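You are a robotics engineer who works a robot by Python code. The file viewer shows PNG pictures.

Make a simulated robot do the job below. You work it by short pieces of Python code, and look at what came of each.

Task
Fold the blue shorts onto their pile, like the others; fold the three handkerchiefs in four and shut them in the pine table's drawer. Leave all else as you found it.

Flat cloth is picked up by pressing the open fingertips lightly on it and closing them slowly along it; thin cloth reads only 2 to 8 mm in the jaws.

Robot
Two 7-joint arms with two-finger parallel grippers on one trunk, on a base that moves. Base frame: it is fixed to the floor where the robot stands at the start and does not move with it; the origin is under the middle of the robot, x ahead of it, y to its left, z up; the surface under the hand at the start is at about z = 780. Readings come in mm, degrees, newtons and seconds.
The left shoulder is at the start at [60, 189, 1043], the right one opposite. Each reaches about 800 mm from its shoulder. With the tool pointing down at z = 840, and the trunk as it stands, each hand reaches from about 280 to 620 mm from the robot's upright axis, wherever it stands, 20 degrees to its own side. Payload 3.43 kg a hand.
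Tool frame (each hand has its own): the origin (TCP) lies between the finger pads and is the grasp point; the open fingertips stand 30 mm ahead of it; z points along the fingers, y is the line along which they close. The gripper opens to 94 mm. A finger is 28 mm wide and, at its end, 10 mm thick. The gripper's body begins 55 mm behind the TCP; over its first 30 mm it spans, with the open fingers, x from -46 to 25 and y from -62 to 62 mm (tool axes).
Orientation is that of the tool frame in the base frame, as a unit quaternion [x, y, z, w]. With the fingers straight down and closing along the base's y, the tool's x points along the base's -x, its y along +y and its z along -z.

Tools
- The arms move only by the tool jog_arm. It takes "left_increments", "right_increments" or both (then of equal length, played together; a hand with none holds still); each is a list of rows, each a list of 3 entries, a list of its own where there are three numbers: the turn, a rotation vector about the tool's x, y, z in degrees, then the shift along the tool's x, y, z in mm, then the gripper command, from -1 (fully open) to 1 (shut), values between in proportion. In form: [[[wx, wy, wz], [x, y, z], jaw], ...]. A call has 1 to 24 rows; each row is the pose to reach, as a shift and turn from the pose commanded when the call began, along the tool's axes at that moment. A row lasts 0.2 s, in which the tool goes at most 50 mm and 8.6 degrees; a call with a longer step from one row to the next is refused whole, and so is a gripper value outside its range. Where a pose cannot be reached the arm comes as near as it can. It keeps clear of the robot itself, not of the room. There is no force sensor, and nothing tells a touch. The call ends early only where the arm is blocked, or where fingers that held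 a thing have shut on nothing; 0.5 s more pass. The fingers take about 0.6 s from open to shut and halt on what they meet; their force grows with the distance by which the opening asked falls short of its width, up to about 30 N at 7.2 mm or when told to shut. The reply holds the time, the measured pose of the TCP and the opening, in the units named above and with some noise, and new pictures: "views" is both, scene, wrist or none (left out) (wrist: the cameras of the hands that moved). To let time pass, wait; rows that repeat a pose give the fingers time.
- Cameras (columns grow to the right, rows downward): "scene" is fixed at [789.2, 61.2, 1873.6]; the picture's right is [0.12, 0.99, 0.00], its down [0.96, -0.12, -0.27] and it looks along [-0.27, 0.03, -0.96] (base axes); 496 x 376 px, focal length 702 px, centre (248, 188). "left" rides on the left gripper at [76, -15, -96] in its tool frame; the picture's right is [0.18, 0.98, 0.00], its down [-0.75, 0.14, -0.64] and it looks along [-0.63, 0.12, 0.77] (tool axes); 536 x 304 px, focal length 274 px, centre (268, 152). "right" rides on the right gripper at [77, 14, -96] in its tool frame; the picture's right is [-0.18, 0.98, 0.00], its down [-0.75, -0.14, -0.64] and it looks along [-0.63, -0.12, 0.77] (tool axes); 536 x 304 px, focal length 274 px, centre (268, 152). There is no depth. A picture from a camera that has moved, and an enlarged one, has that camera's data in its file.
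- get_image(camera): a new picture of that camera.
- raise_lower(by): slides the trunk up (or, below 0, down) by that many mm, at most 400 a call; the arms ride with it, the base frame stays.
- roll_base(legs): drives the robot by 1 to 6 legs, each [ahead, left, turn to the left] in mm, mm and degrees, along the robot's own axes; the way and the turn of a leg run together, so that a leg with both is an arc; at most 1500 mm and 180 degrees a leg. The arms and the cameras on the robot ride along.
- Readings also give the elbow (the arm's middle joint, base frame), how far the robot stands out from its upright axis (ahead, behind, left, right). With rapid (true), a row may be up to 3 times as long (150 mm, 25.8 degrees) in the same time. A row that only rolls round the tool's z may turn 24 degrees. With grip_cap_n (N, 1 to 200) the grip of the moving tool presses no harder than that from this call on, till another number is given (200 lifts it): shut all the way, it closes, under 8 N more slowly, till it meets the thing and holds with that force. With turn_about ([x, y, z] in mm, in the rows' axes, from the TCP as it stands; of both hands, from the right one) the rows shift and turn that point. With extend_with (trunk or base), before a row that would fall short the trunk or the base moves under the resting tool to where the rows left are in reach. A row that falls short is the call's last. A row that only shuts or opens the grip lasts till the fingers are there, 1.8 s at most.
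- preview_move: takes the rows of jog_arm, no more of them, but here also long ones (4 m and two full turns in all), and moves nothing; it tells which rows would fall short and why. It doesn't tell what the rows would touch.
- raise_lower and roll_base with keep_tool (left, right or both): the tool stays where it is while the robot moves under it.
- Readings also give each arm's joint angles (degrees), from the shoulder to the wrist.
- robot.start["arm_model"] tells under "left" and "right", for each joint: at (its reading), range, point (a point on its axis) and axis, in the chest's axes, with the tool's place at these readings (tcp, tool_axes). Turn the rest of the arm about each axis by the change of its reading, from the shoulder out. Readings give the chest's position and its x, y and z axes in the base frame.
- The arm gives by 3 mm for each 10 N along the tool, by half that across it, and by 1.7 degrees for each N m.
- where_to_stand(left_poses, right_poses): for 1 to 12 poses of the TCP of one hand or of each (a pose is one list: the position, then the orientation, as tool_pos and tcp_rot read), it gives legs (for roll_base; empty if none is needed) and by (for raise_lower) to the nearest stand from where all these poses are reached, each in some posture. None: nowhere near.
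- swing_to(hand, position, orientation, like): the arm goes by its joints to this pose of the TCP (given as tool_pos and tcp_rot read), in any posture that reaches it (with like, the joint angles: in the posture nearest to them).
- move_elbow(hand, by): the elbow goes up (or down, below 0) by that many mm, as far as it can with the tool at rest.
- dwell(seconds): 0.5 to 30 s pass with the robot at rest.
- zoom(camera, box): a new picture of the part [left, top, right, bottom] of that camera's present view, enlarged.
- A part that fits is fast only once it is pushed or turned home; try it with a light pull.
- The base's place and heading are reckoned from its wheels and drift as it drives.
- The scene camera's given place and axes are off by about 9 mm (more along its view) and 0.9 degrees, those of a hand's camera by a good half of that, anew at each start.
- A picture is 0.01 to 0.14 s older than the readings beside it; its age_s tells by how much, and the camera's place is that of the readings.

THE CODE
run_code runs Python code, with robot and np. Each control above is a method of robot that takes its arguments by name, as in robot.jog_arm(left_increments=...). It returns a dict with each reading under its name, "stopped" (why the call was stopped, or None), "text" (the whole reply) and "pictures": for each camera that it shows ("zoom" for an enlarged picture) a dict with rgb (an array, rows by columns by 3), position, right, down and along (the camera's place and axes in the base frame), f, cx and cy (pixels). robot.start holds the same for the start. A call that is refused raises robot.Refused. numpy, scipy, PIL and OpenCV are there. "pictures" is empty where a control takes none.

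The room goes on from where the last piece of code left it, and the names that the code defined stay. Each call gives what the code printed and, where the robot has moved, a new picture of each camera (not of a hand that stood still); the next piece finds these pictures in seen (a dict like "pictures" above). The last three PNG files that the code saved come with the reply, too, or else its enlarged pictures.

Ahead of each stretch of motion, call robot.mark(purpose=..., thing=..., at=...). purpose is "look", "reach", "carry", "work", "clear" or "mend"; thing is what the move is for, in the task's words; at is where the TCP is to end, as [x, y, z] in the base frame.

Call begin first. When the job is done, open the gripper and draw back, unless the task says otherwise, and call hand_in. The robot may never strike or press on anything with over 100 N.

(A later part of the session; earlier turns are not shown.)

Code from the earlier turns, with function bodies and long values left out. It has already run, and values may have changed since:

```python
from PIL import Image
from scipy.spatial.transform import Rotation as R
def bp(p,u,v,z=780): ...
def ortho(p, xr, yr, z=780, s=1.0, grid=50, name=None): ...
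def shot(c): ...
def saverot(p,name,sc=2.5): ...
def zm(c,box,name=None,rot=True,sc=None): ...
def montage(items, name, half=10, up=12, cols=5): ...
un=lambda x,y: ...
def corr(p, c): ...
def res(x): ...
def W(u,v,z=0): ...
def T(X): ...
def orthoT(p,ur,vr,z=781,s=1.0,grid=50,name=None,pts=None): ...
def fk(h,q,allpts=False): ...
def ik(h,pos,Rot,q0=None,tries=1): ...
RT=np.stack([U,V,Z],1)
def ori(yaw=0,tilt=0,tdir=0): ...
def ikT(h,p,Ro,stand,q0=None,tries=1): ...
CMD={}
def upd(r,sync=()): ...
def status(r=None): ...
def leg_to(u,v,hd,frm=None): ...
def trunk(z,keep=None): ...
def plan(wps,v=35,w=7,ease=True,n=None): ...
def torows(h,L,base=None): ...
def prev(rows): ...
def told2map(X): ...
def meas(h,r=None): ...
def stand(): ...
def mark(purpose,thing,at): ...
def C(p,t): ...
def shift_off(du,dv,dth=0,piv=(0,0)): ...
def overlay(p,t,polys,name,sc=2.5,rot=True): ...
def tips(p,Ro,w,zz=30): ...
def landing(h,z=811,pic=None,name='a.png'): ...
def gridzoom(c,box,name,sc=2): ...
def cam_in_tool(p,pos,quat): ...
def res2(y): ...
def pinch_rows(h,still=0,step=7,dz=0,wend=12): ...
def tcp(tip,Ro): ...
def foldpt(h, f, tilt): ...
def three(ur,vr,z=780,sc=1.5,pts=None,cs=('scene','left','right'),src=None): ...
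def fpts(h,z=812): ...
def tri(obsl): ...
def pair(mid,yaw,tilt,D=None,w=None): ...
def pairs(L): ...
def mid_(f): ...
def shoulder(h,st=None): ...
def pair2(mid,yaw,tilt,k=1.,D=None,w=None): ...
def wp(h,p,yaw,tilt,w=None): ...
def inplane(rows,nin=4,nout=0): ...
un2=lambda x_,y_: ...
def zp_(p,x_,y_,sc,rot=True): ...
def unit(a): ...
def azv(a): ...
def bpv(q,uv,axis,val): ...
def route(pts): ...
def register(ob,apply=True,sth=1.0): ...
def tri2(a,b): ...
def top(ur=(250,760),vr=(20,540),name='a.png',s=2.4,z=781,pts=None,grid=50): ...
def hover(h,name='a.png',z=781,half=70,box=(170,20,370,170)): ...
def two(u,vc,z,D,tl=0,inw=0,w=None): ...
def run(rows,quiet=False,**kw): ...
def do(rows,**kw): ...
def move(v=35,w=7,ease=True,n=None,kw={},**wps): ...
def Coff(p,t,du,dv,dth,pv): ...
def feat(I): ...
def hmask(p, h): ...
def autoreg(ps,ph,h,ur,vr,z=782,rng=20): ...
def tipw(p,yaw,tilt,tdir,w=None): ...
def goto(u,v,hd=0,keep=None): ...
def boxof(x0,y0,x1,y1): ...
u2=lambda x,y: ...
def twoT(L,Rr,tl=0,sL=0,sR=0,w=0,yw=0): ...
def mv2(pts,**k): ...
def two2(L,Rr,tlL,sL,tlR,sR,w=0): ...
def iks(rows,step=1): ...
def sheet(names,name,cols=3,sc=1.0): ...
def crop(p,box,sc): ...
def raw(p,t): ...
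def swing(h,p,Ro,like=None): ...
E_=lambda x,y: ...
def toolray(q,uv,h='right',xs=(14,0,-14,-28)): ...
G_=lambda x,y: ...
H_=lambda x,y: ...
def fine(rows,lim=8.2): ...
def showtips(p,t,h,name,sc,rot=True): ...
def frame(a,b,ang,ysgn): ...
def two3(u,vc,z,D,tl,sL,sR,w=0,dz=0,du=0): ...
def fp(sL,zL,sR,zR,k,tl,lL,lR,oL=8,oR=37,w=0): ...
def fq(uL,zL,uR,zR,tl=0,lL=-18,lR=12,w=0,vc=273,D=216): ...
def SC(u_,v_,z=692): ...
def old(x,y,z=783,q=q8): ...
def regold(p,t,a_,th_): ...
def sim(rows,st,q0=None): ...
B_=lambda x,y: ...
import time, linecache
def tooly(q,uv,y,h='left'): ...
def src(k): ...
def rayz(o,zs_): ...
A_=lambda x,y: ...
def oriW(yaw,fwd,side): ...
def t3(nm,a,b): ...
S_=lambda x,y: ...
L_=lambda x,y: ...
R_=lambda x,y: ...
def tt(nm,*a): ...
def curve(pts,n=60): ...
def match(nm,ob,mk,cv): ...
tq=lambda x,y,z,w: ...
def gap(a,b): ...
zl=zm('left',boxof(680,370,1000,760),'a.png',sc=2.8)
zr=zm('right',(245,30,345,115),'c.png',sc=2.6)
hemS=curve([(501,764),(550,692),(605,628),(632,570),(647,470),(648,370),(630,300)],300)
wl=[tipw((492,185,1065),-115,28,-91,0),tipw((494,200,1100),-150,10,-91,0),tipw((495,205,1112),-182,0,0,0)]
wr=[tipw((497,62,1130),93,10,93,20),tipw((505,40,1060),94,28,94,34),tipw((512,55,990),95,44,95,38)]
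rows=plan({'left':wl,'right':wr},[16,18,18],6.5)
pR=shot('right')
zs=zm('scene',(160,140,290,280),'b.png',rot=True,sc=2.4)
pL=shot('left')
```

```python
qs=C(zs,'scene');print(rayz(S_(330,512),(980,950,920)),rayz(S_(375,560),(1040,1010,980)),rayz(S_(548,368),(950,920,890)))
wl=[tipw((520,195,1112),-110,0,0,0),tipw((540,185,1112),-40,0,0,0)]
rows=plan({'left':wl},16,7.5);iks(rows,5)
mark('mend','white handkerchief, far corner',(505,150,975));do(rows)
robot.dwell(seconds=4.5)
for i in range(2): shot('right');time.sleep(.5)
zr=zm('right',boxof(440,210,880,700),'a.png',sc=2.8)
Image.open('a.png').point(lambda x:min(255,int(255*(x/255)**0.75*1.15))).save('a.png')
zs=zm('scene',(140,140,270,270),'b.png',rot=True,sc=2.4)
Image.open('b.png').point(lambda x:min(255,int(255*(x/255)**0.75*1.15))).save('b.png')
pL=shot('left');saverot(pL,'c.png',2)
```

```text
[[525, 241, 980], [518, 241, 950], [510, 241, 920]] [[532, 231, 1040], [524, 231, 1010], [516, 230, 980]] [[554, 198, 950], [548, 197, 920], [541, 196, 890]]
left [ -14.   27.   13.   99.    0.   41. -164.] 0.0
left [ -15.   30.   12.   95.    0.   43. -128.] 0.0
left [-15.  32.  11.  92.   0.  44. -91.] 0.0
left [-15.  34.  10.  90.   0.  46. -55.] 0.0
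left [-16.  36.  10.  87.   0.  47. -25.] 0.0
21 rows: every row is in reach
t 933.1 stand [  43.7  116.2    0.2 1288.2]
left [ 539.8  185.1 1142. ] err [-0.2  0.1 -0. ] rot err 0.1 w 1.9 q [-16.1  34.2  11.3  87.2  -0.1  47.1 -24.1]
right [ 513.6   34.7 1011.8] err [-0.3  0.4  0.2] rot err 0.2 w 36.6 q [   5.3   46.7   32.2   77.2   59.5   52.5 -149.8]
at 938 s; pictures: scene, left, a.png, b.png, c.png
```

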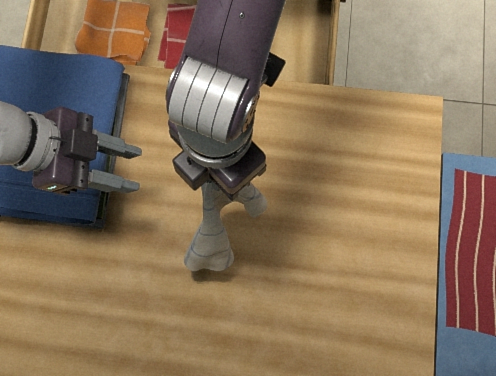

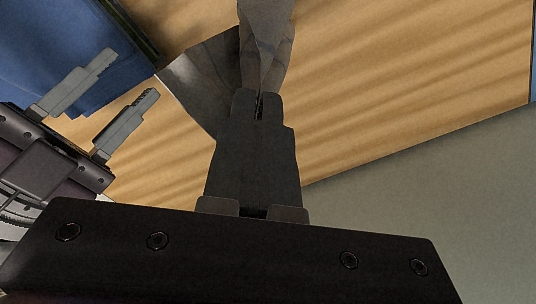

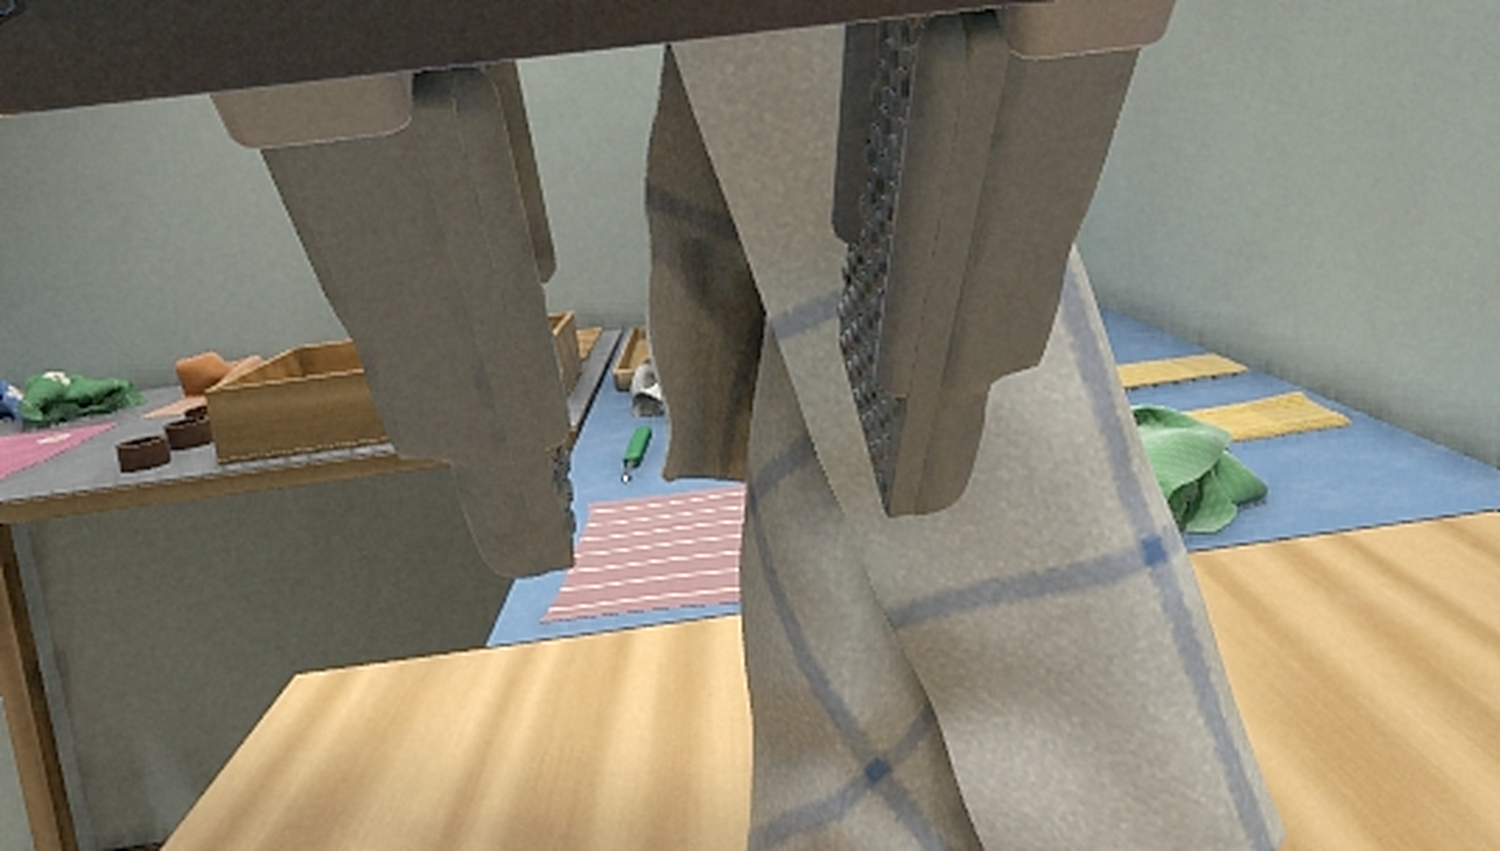

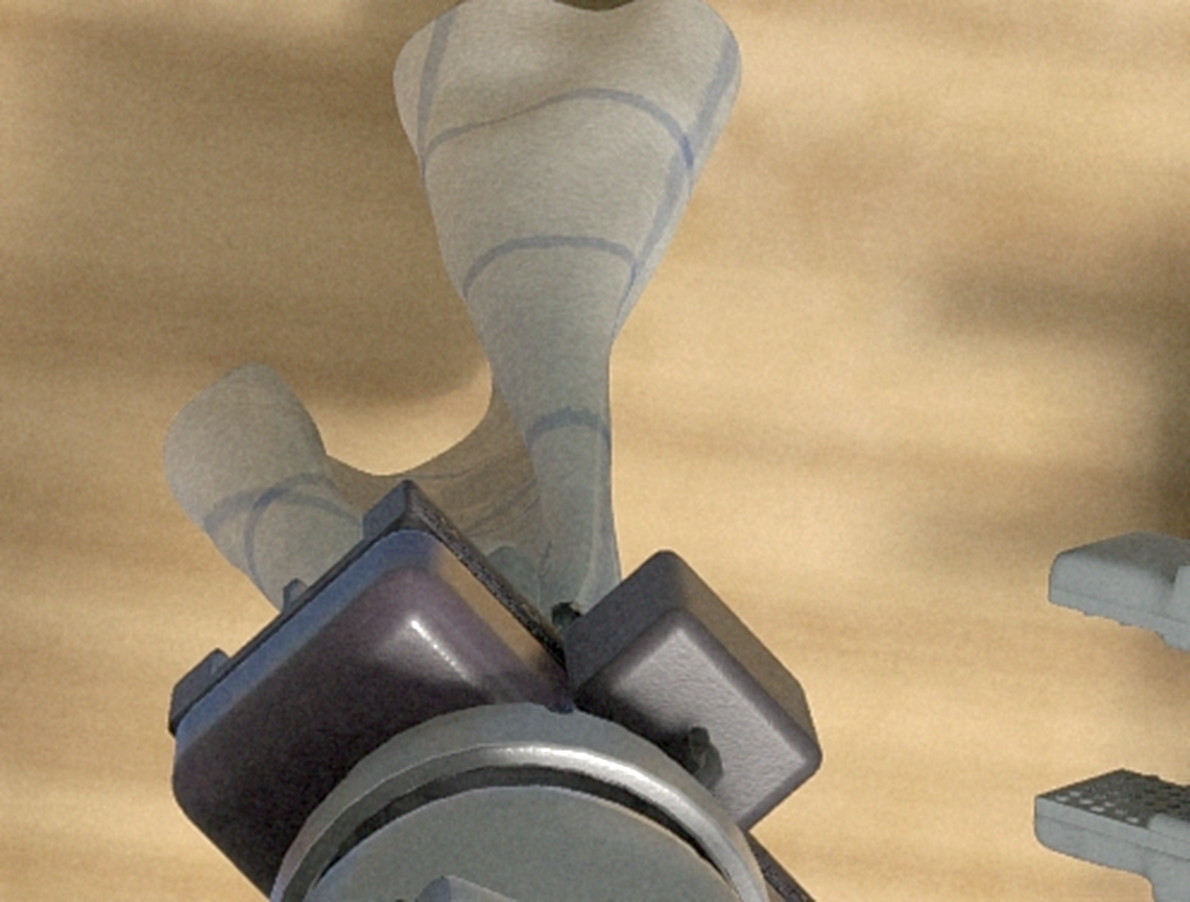

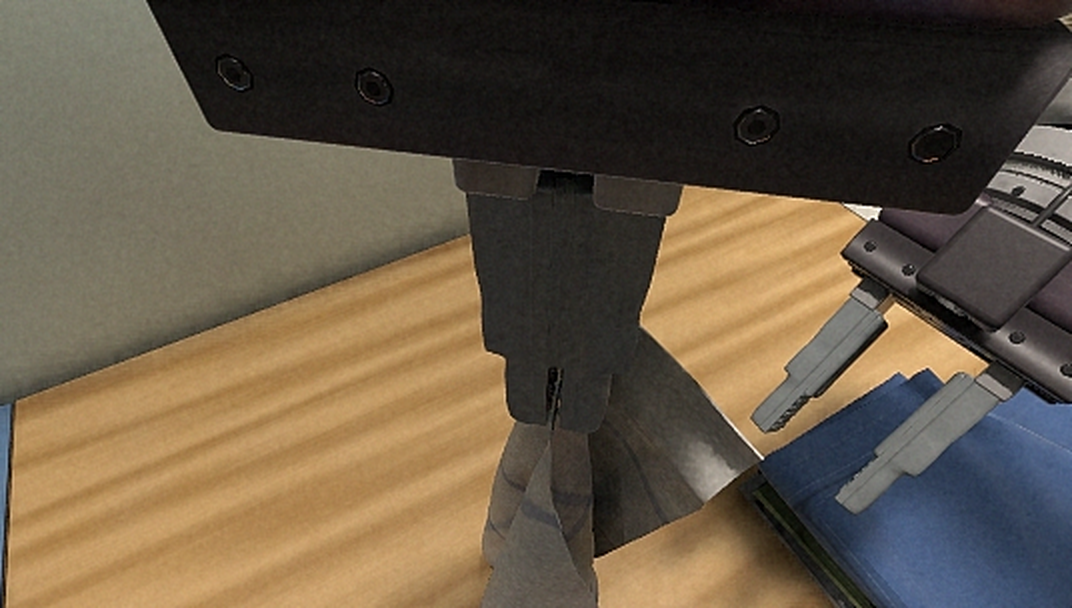

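```python
qr=C(zr,'right');qs_old=qs
def moved(q,p0,p1,ang):
    M=RT@R.from_euler('z',ang,degrees=True).as_matrix()@RT.T;q=dict(q);q['position']=W(*p1)+M@(np.array(q['position'])-W(*p0))
    for k in('right','down','along'):q[k]=M@np.array(q[k])
    return q
qm=moved(qs_old,(494.4,205.3,1142),(539.8,185.1,1142),142)
M_=lambda x,y:(qm,zp_(zs,x,y,2.4))
p,Ro=meas('right')
KB=tt('KB',M_(330,512),R_(665,476));HL=tt('l198',M_(375,560),R_(648,195));print(np.linalg.norm(KB-HL))
print('side l58',[np.round(T(bp(qm,*M_(548,368)[1],z))).tolist() for z in(950,930,910)],[np.round(T(bp(qm,*M_(430,430)[1],z))).tolist() for z in(950,935)])
for v_ in(150,170,190,210):print(v_,'KB',np.round(bpv(qr,R_(665,476)[1],1,v_)),'bottom',np.round(bpv(qr,R_(745,478)[1],1,v_)),'fold',np.round(bpv(qr,R_(745,520)[1],1,v_)),'KDhem',np.round(bpv(qr,R_(770,320)[1],1,v_)))
zl=zm('left',(200,0,320,100),'a.png',sc=2.4)
```

```text
KB [503.4 170.8 944.8] [[-3.0, -5.0], [4.0, -2.0]] tool [-51.5  -1.7 143.1]
l198 [ 505.6  184.1 1012.4] [[-6.0, -9.0], [8.0, -3.0]] tool [-107.9   -4.9  103.5]
69.00369856012381
side l58 [[497.0, 227.0, 950.0], [501.0, 225.0, 930.0], [505.0, 223.0, 910.0]] [[495.0, 199.0, 950.0], [498.0, 197.0, 935.0]]
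150 KB [507. 150. 952.] bottom [525. 150. 949.] fold [524. 150. 939.] KDhem [535. 150. 984.]
170 KB [506. 170. 946.] bottom [526. 170. 942.] fold [525. 170. 932.] KDhem [536. 170. 981.]
190 KB [506. 190. 939.] bottom [526. 190. 936.] fold [525. 190. 925.] KDhem [538. 190. 977.]
210 KB [505. 210. 933.] bottom [527. 210. 929.] fold [526. 210. 917.] KDhem [539. 210. 974.]
at 938 s; pictures: a.png
```

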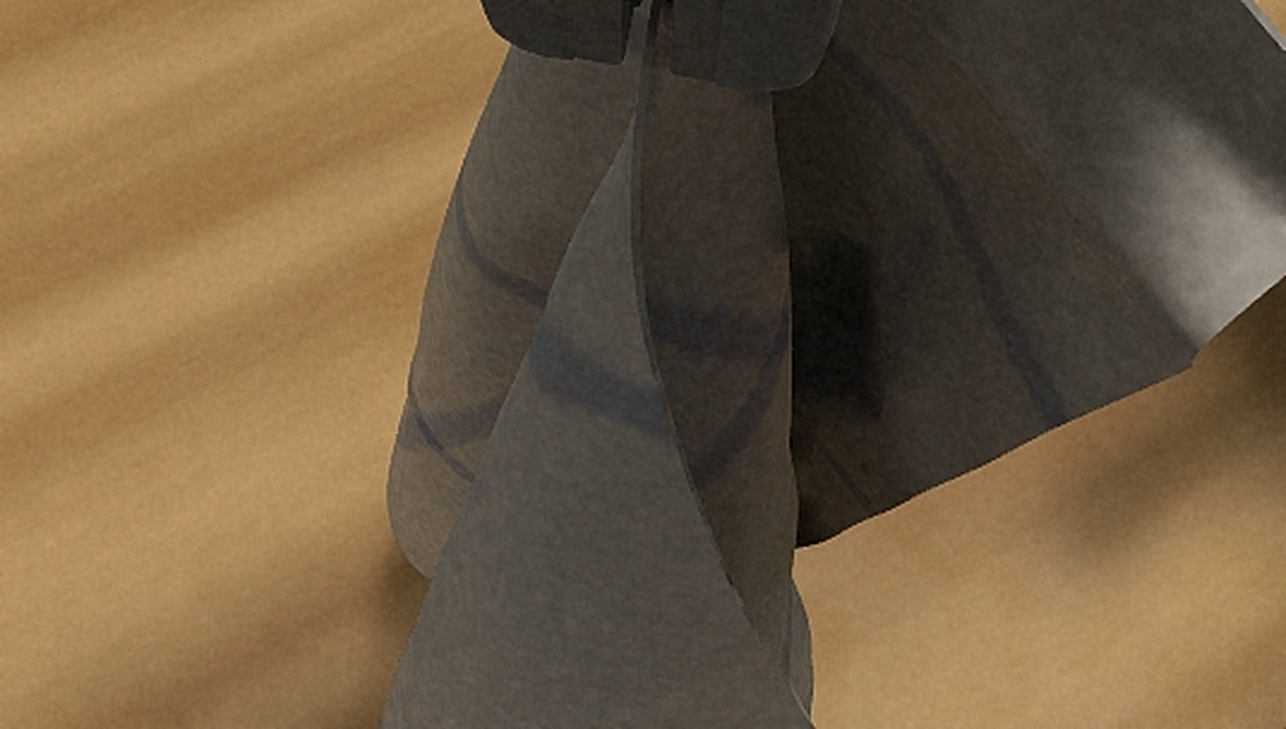

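```python
oG=ori(93,49,93);tg=np.array([502,196,970.])
rows=plan({'right':[(tcp(tg,oG)-48*oG[:,2],oG,30)]},20,5);iks(rows,3);iks({'right':[(tcp(tg,oG),oG,30)]})
mark('reach','white handkerchief, far corner',tcp(tg,oG));do(rows)
qr_old=qr;zr_old=zr
zr=zm('right',boxof(480,240,840,640),'a.png',sc=2.8)
Image.open('a.png').point(lambda x:min(255,int(255*(x/255)**0.7*1.2))).save('a.png')
zl=zm('left',(170,0,300,110),'c.png',sc=2.4)
Image.open('c.png').point(lambda x:min(255,int(255*(x/255)**0.7*1.2))).save('c.png')
```

```text
right [   4.   47.   32.   77.   61.   52. -149.] 0.0
right [  -3.   46.   34.   77.   70.   51. -150.] 0.0
right [  -8.   46.   35.   77.   75.   51. -150.] 0.0
right [ -13.   51.   35.   72.   81.   49. -151.] 0.0
7 rows: every row is in reach
t 939.8 stand [  43.7  116.2    0.2 1288.2]
left [ 539.9  185.5 1141.9] err [-0.1  0.5 -0.1] rot err 0.2 w 1.9 q [-16.   34.2  11.3  87.2  -0.1  47.1 -24.2]
right [ 504.6  137.9 1021.1] err [-0.4  0.7 -0.1] rot err 0.2 w 30.7 q [  -7.4   44.2   36.1   77.4   75.6   50.8 -150.9]
at 941 s; pictures: scene, right, a.png, c.png
```

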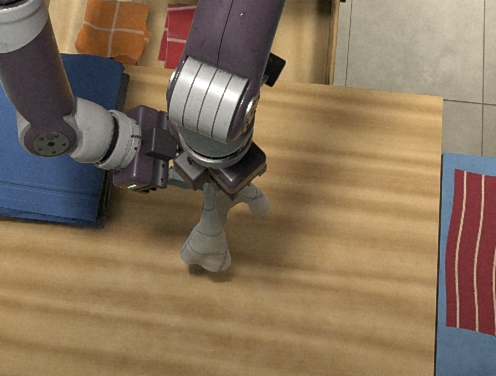

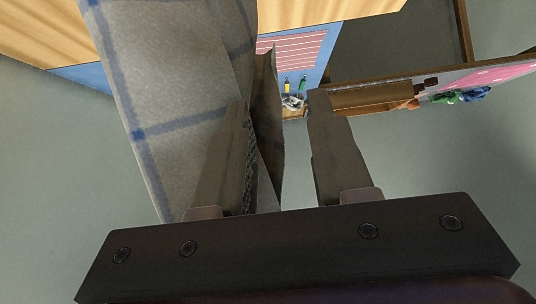

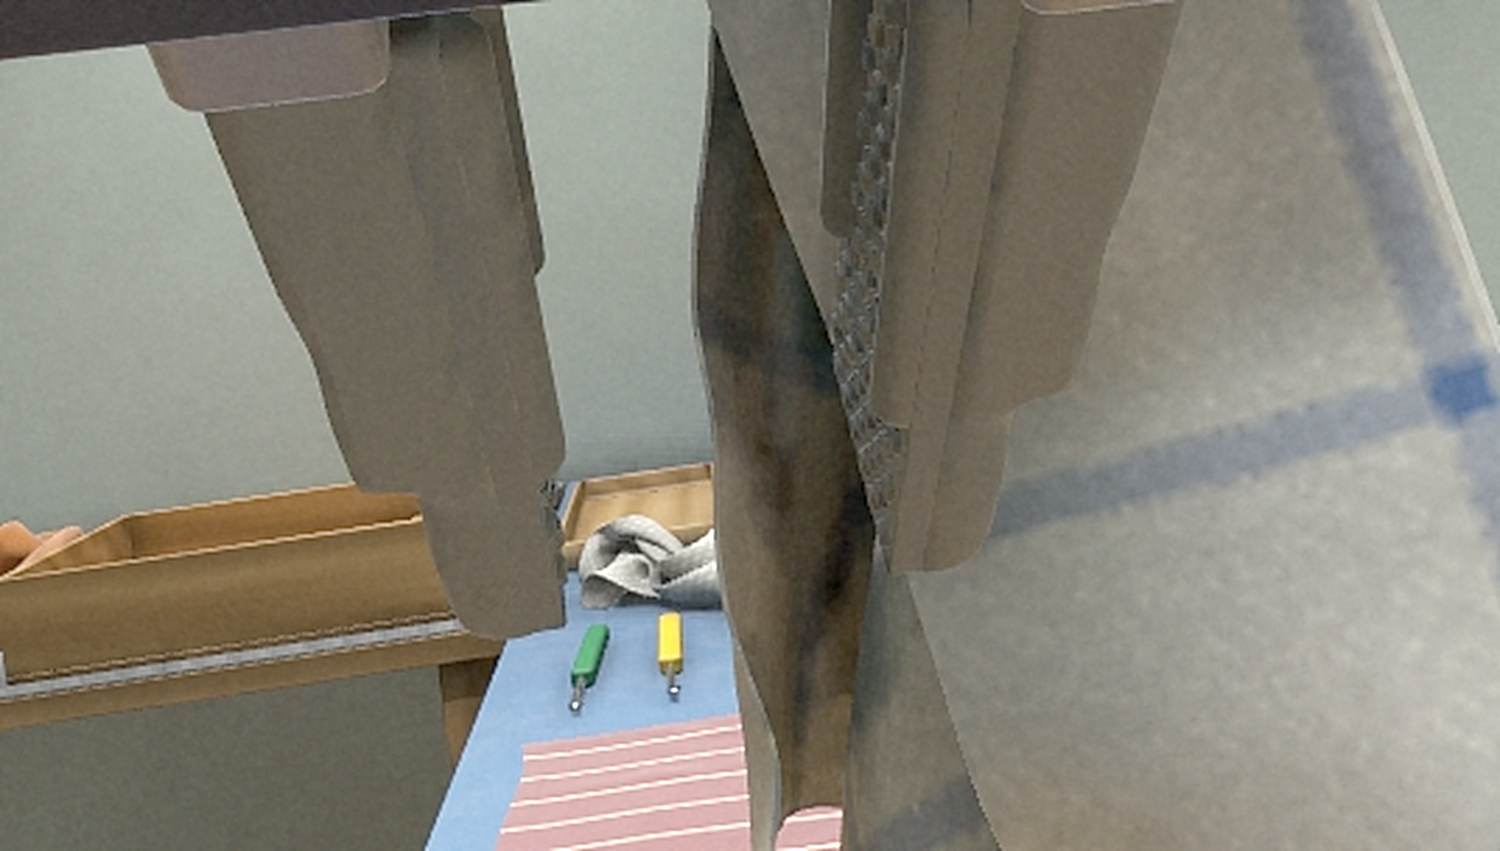

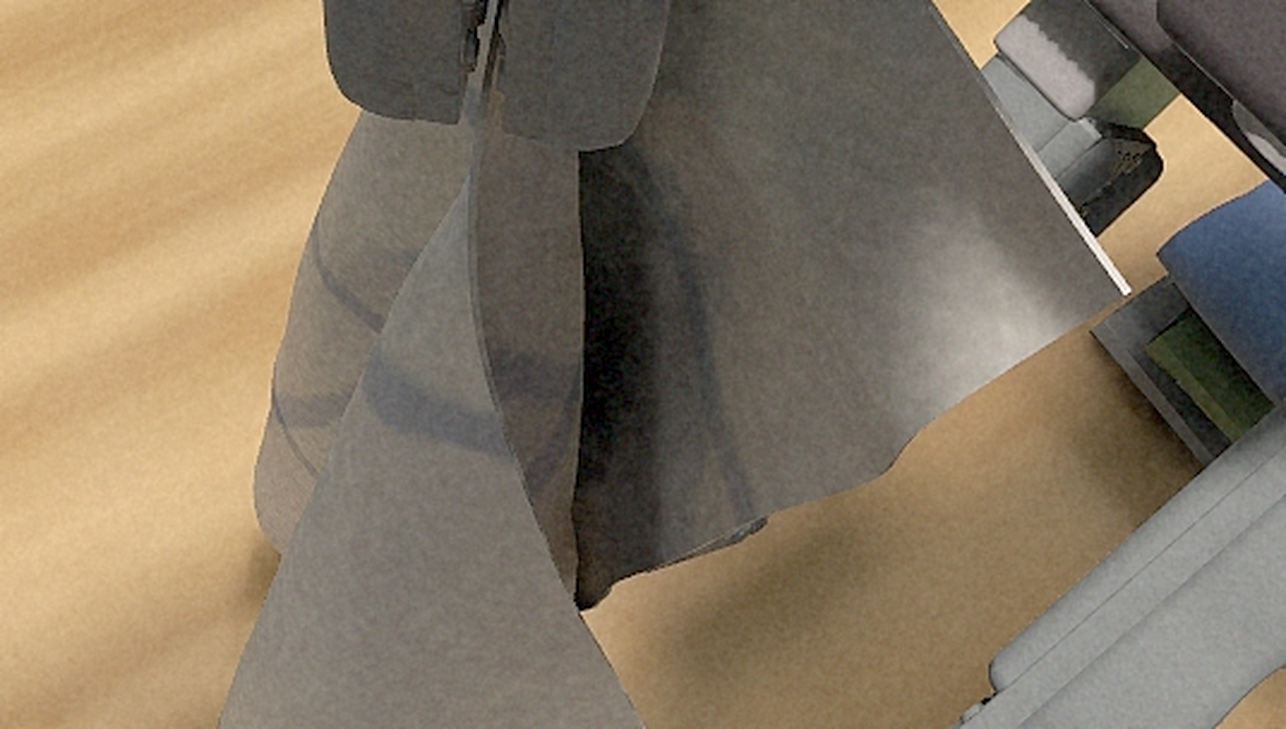

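```python
qr=C(zr,'right');O_=lambda x,y:(qr_old,zp_(zr_old,x,y,2.8))
p,Ro=meas('right')
tt('l198',O_(648,195),R_(698,318));tt('l198 m',M_(375,560),R_(698,318))
tt('cross',O_(1153,550),R_(1460,385))
hemO=curve([(668,45),(720,185),(770,320),(840,505),(895,625),(945,740),(985,850)],300)
for a in[(740,95),(800,255),(865,470),(925,640),(990,830)]:match('KA-KD hem',R_(*a),O_,hemO)
zr2=zm('right',boxof(560,500,800,740),'a.png',sc=2.4);q2=C(zr2,'right')
Image.open('a.png').point(lambda x:min(255,int(255*(x/255)**0.7*1.2))).save('a.png')
for a in[(698,318),(715,520),(745,690),(778,800)]:print(a,np.round(toolray(qr,R_(*a)[1],'right',(30,14,0,-14,-28))[:,1:],0).tolist())
```

```text
l198 [ 506.8   76.1 1022.1] [[0.0, -0.0], [-0.0, 2.0]] tool [ 39.9   1.  -47.2]
l198 m [ 505.7  183.8 1012.6] [[-6.0, -10.0], [16.0, -6.0]] tool [-23.7  -3.5  40. ]
cross [545.9  43.9 998. ] [[58.0, 64.0], [-310.0, -260.0]] tool [ 80.5 -36.4 -57.2]
KA-KD hem [ 513.6  112.9 1035.6] [689. 102.] 0.8 tool [  5.8  -7.6 -28.7]
KA-KD hem [ 516.6  112.4 1022.9] [716. 175.] 0.1 tool [ 15.8 -10.6 -20.8]
KA-KD hem [ 520.9  122.4 1003.8] [754. 276.] 0.2 tool [ 23.8 -15.5  -0.9]
KA-KD hem [524.7 125.4 987.6] [784. 357.] 0.2 tool [ 34.1 -19.4  11.8]
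KA-KD hem [529.5 131.  967.2] [820. 452.] 0.0 tool [ 45.9 -24.6  29.2]
(698, 318) [[-0.0, -34.0], [-3.0, -12.0], [-5.0, 6.0], [-7.0, 25.0], [-9.0, 44.0]]
(715, 520) [[-2.0, -8.0], [-4.0, 22.0], [-7.0, 48.0], [-9.0, 74.0], [-12.0, 100.0]]
(745, 690) [[-5.0, 27.0], [-8.0, 67.0], [-12.0, 103.0], [-15.0, 139.0], [-18.0, 174.0]]
(778, 800) [[-9.0, 61.0], [-14.0, 113.0], [-19.0, 159.0], [-24.0, 205.0], [-28.0, 250.0]]
at 941 s; pictures: a.png
```

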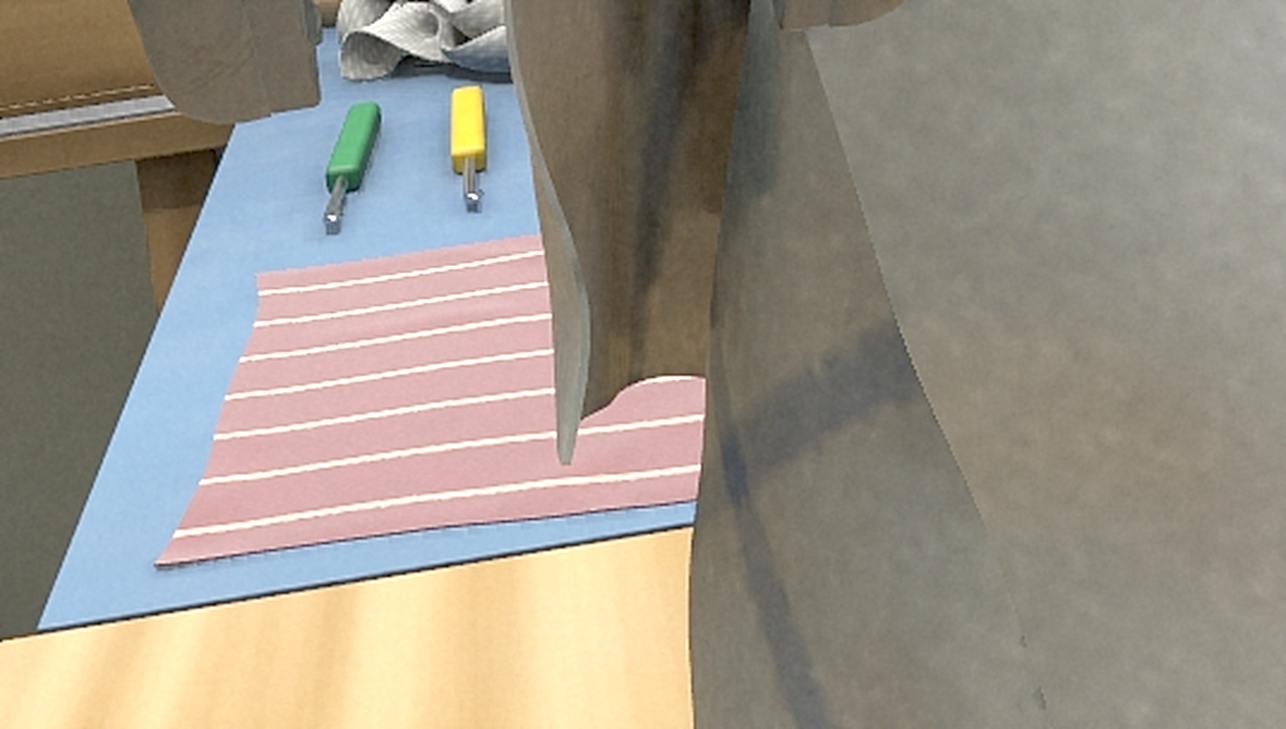

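```python
hemR=curve([(715,30),(740,95),(800,255),(865,470),(925,640),(1000,850)],300)
for a in[(335,672),(370,648)]:match('KD hem O',M_(*a),O_,hemO);match('KD hem R',M_(*a),R_,hemR)
tt('KB',M_(330,512),(q2,zp_(zr2,566,463,2.4)))
zs=zm('scene',(160,150,280,280),'b.png',rot=True,sc=2.4);qs=C(zs,'scene')
Image.open('b.png').point(lambda x:min(255,int(255*(x/255)**0.75*1.15))).save('b.png');showtips(zs,'scene',['right'],'b.png',2.4)
zr=zm('right',boxof(480,240,840,640),'a.png',sc=2.8)
Image.open('a.png').point(lambda x:min(255,int(255*(x/255)**0.7*1.2))).save('a.png')
```

```text
KD hem O [ 508.2  171.8 1050.2] [668.  45.] 3.4 tool [-44.1  -5.3   6.1]
KD hem R [532.3 153.7 953.1] [1000.  850.] 7.3 tool [ 41.7 -28.6  55.5]
KD hem O [ 507.8  180.2 1050.9] [668.  45.] 4.0 tool [-50.1  -5.2  12. ]
KD hem R [533.2 162.3 949.6] [997. 842.] 9.1 tool [ 38.8 -29.9  64.2]
KB [499.9 172.2 954.4] [[-2.0, -2.0], [7.0, -3.0]] tool [27.6  2.8 69.9]
at 941 s; pictures: b.png, a.png
```

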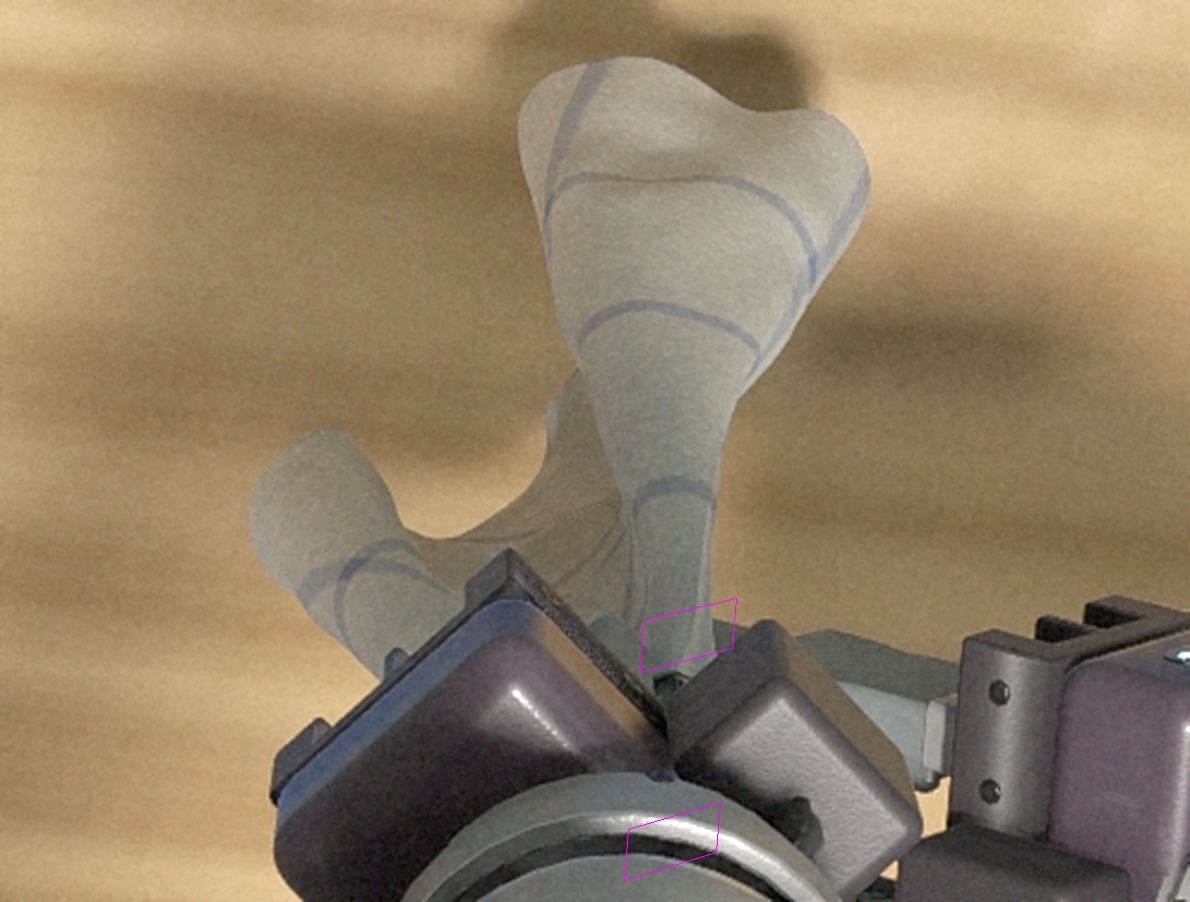

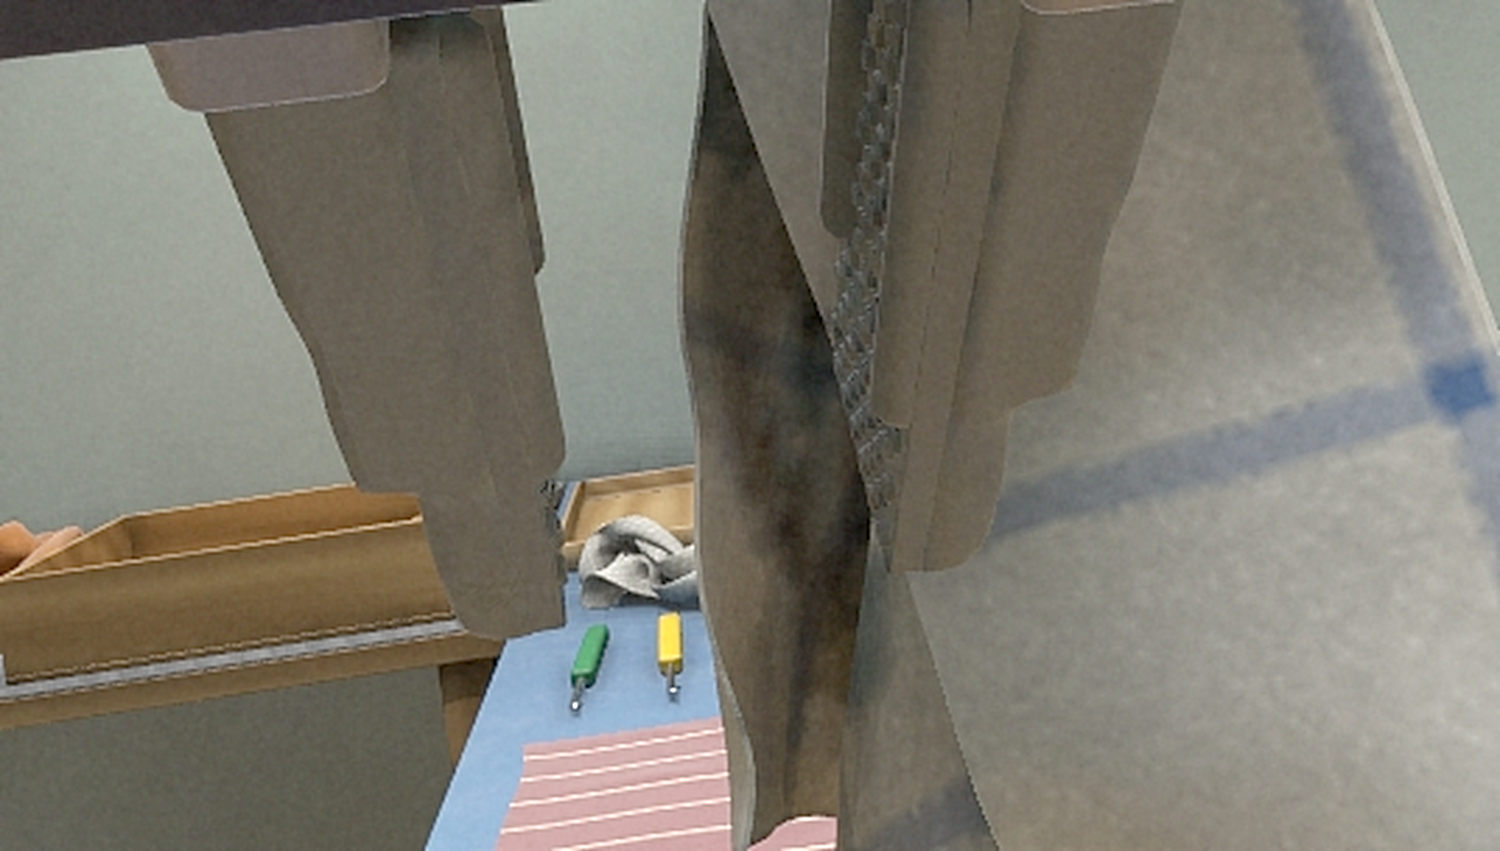

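```python
qr=C(zr,'right')
tt('cross a',S_(812,270),R_(1460,388));tt('cross b',S_(757,352),R_(1460,388))
pR=shot('right');saverot(pR,'a.png',2.5);Image.open('a.png').point(lambda x:min(255,int(255*(x/255)**0.7*1.2))).save('a.png')
for a in[(800,255),(865,470),(925,640),(1000,850)]:print(a,[np.round(Ro.T@(bpv(qr,R_(*a)[1],1,v_)-p)).tolist() for v_ in(160,175,190)])
```

```text
cross a [592.5 148.9 997.4] [[4.0, -4.0], [-10.0, -0.0]] tool [ 13.5 -88.4  20.3]
cross b [584.1 152.3 998.7] [[-9.0, 11.0], [26.0, 2.0]] tool [ 10.  -80.1  22.3]
(800, 255) [[-14.0, -19.0, 16.0], [-23.0, -21.0, 28.0], [-33.0, -24.0, 39.0]]
(865, 470) [[5.0, -23.0, 32.0], [-2.0, -26.0, 45.0], [-10.0, -29.0, 59.0]]
(925, 640) [[20.0, -27.0, 45.0], [15.0, -31.0, 60.0], [9.0, -34.0, 74.0]]
(1000, 850) [[40.0, -33.0, 62.0], [36.0, -37.0, 78.0], [32.0, -41.0, 94.0]]
at 941 s; pictures: a.png
```

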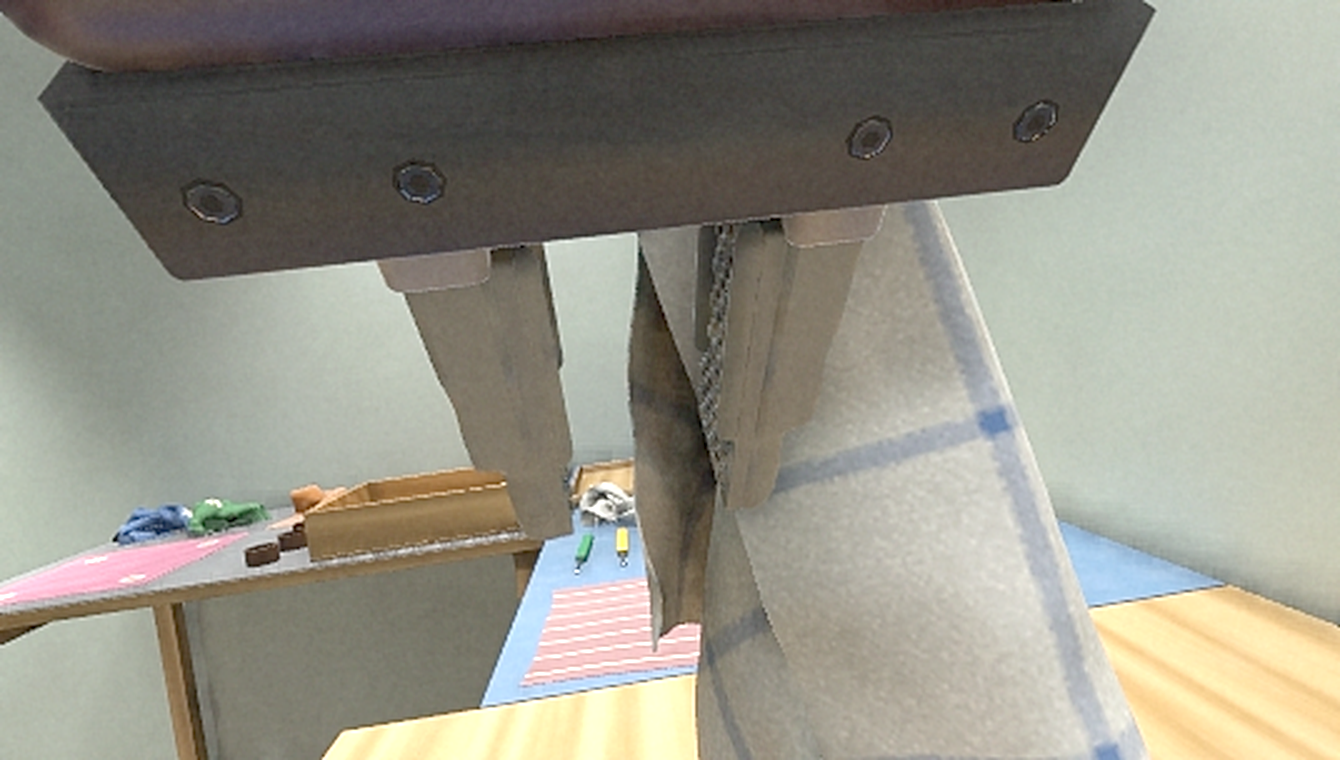

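```python
P1,R1=CMD['right']
run({'right':[(P1+R1@np.array([x,y,z]),R1,w) for x,y,z,w in[(3,1,0,24),(4,1,10,24),(4,1,21,24),(4,.5,32,24),(4,0,42,24),(4,0,48,24)]]})
zr=zm('right',boxof(480,240,840,640),'a.png',sc=2.8)
Image.open('a.png').point(lambda x:min(255,int(255*(x/255)**0.7*1.2))).save('a.png')
zl=zm('left',(170,0,300,110),'c.png',sc=2.4)
Image.open('c.png').point(lambda x:min(255,int(255*(x/255)**0.7*1.2))).save('c.png')
```

```text
t 942.7 stand [  43.7  116.2    0.2 1288.2]
left [ 539.9  185.6 1141.9] err [-0.1  0.6 -0.1] rot err 0.2 w 1.9 q [-16.1  34.2  11.3  87.3  -0.1  47.1 -24.2]
right [503.1 171.9 986.2] err [-0.2  1.1 -0.5] rot err 0.2 w 23.7 q [ -12.    50.5   36.8   71.7   80.6   49.  -152. ]
at 944 s; pictures: scene, right, a.png, c.png
```

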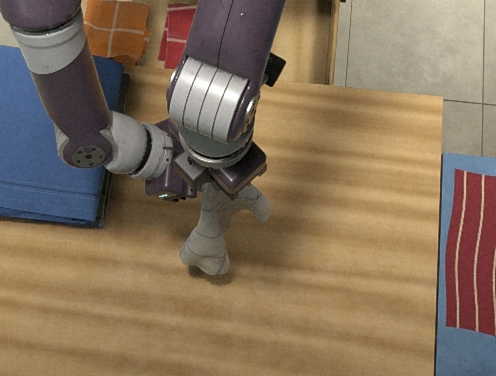

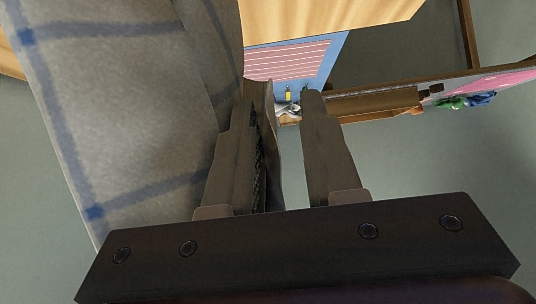

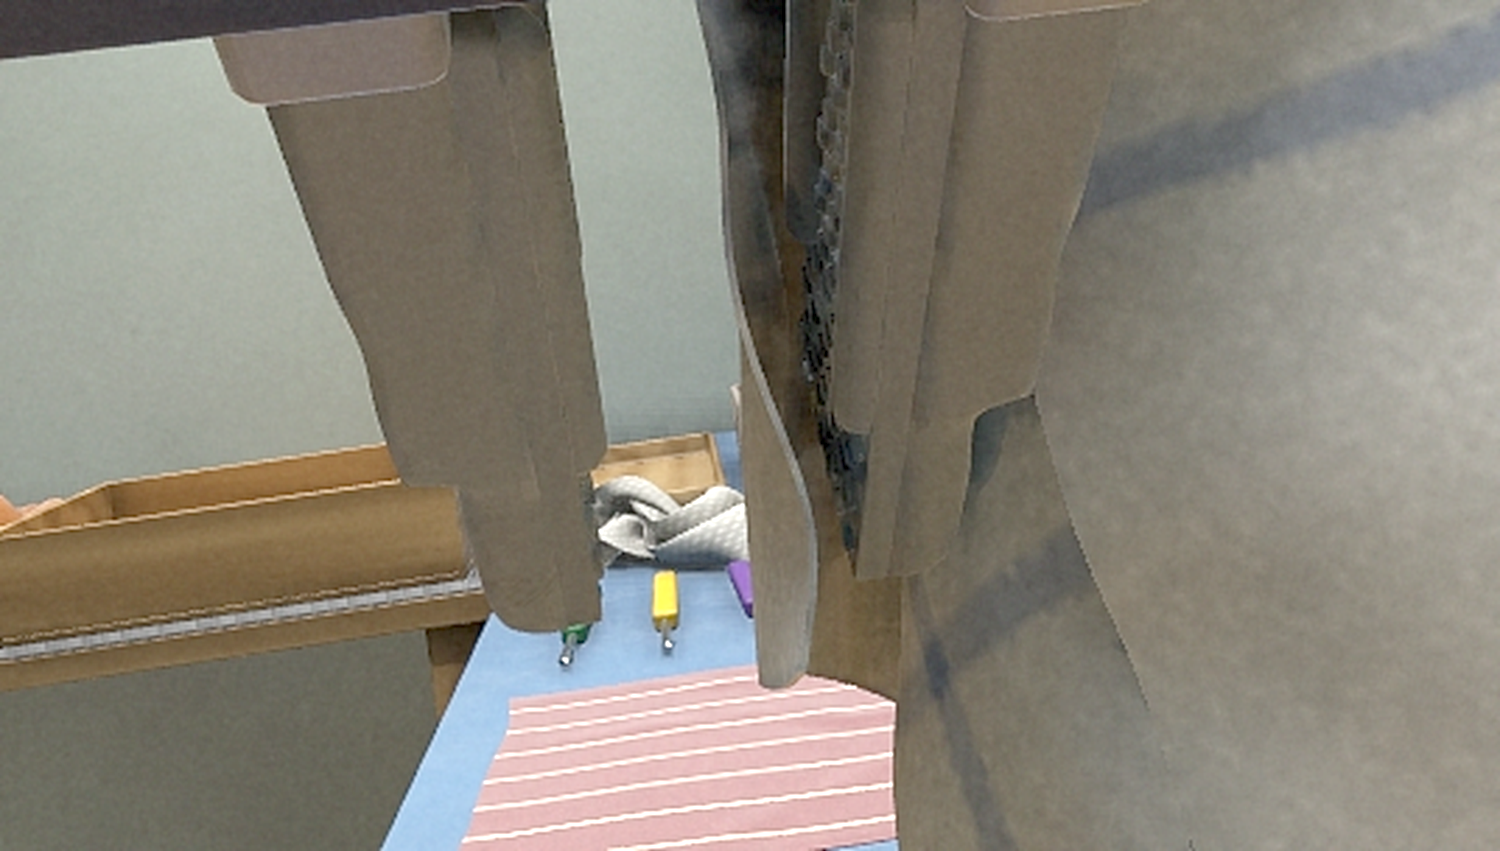

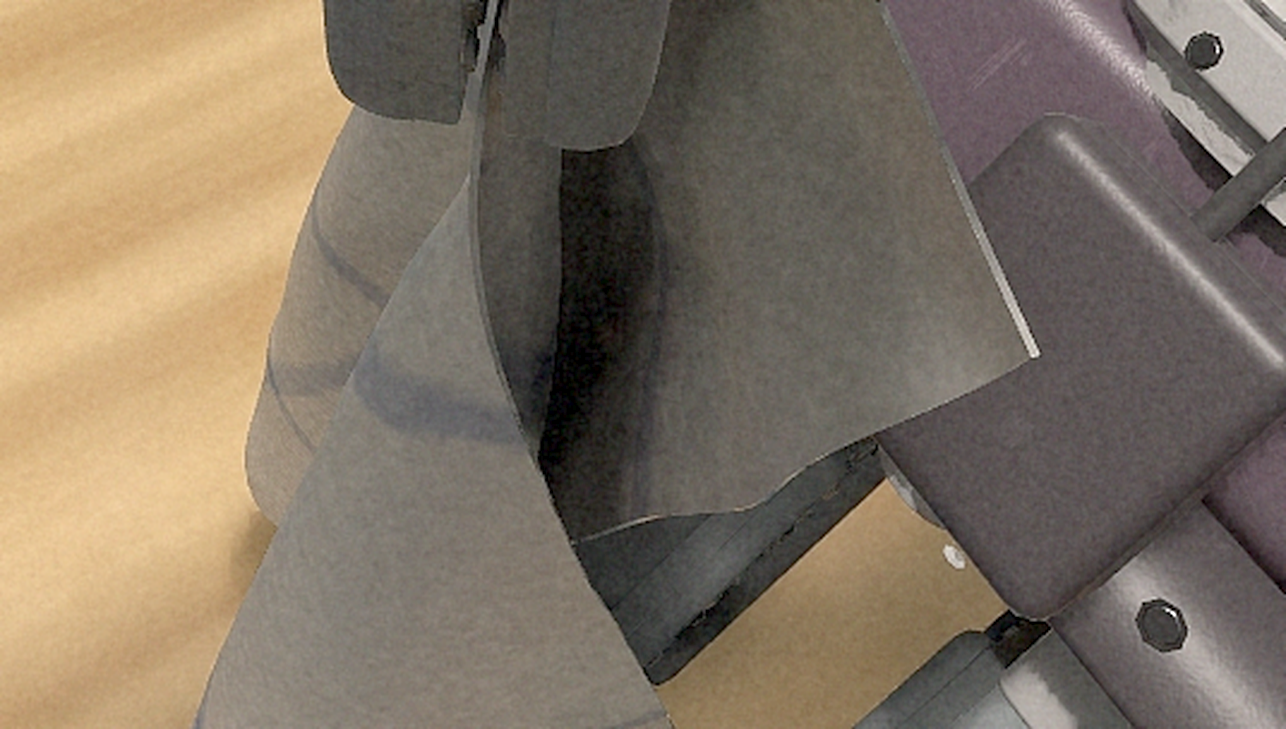

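```python
qr=C(zr,'right');p,Ro=meas('right')
for a in[(795,687),(716,85),(745,340),(812,520)]:print(a,np.round(toolray(qr,R_(*a)[1],'right',(30,24,14,0,-14,-28,-40)),0).tolist())
zr=zm('right',boxof(560,200,760,400),'a.png',sc=2.4)
Image.open('a.png').point(lambda x:min(255,int(255*(x/255)**0.6*1.4))).save('a.png')
zs=zm('scene',(160,150,280,280),'b.png',rot=True,sc=2.4)
Image.open('b.png').point(lambda x:min(255,int(255*(x/255)**0.75*1.15))).save('b.png');showtips(zs,'scene',['right'],'b.png',2.4)
```

```text
(795, 687) [[30.0, -10.0, 28.0], [24.0, -12.0, 43.0], [14.0, -15.0, 69.0], [0.0, -20.0, 105.0], [-14.0, -25.0, 141.0], [-28.0, -30.0, 178.0], [-40.0, -34.0, 209.0]]
(716, 85) [[30.0, -2.0, -53.0], [24.0, -3.0, -47.0], [14.0, -5.0, -38.0], [0.0, -7.0, -25.0], [-14.0, -10.0, -11.0], [-28.0, -12.0, 2.0], [-40.0, -14.0, 13.0]]
(745, 340) [[30.0, -4.0, -31.0], [24.0, -5.0, -22.0], [14.0, -7.0, -9.0], [0.0, -10.0, 11.0], [-14.0, -13.0, 31.0], [-28.0, -16.0, 50.0], [-40.0, -19.0, 67.0]]
(812, 520) [[30.0, -10.0, -6.0], [24.0, -12.0, 6.0], [14.0, -15.0, 25.0], [0.0, -20.0, 52.0], [-14.0, -24.0, 78.0], [-28.0, -29.0, 105.0], [-40.0, -33.0, 128.0]]
at 944 s; pictures: a.png, b.png
```

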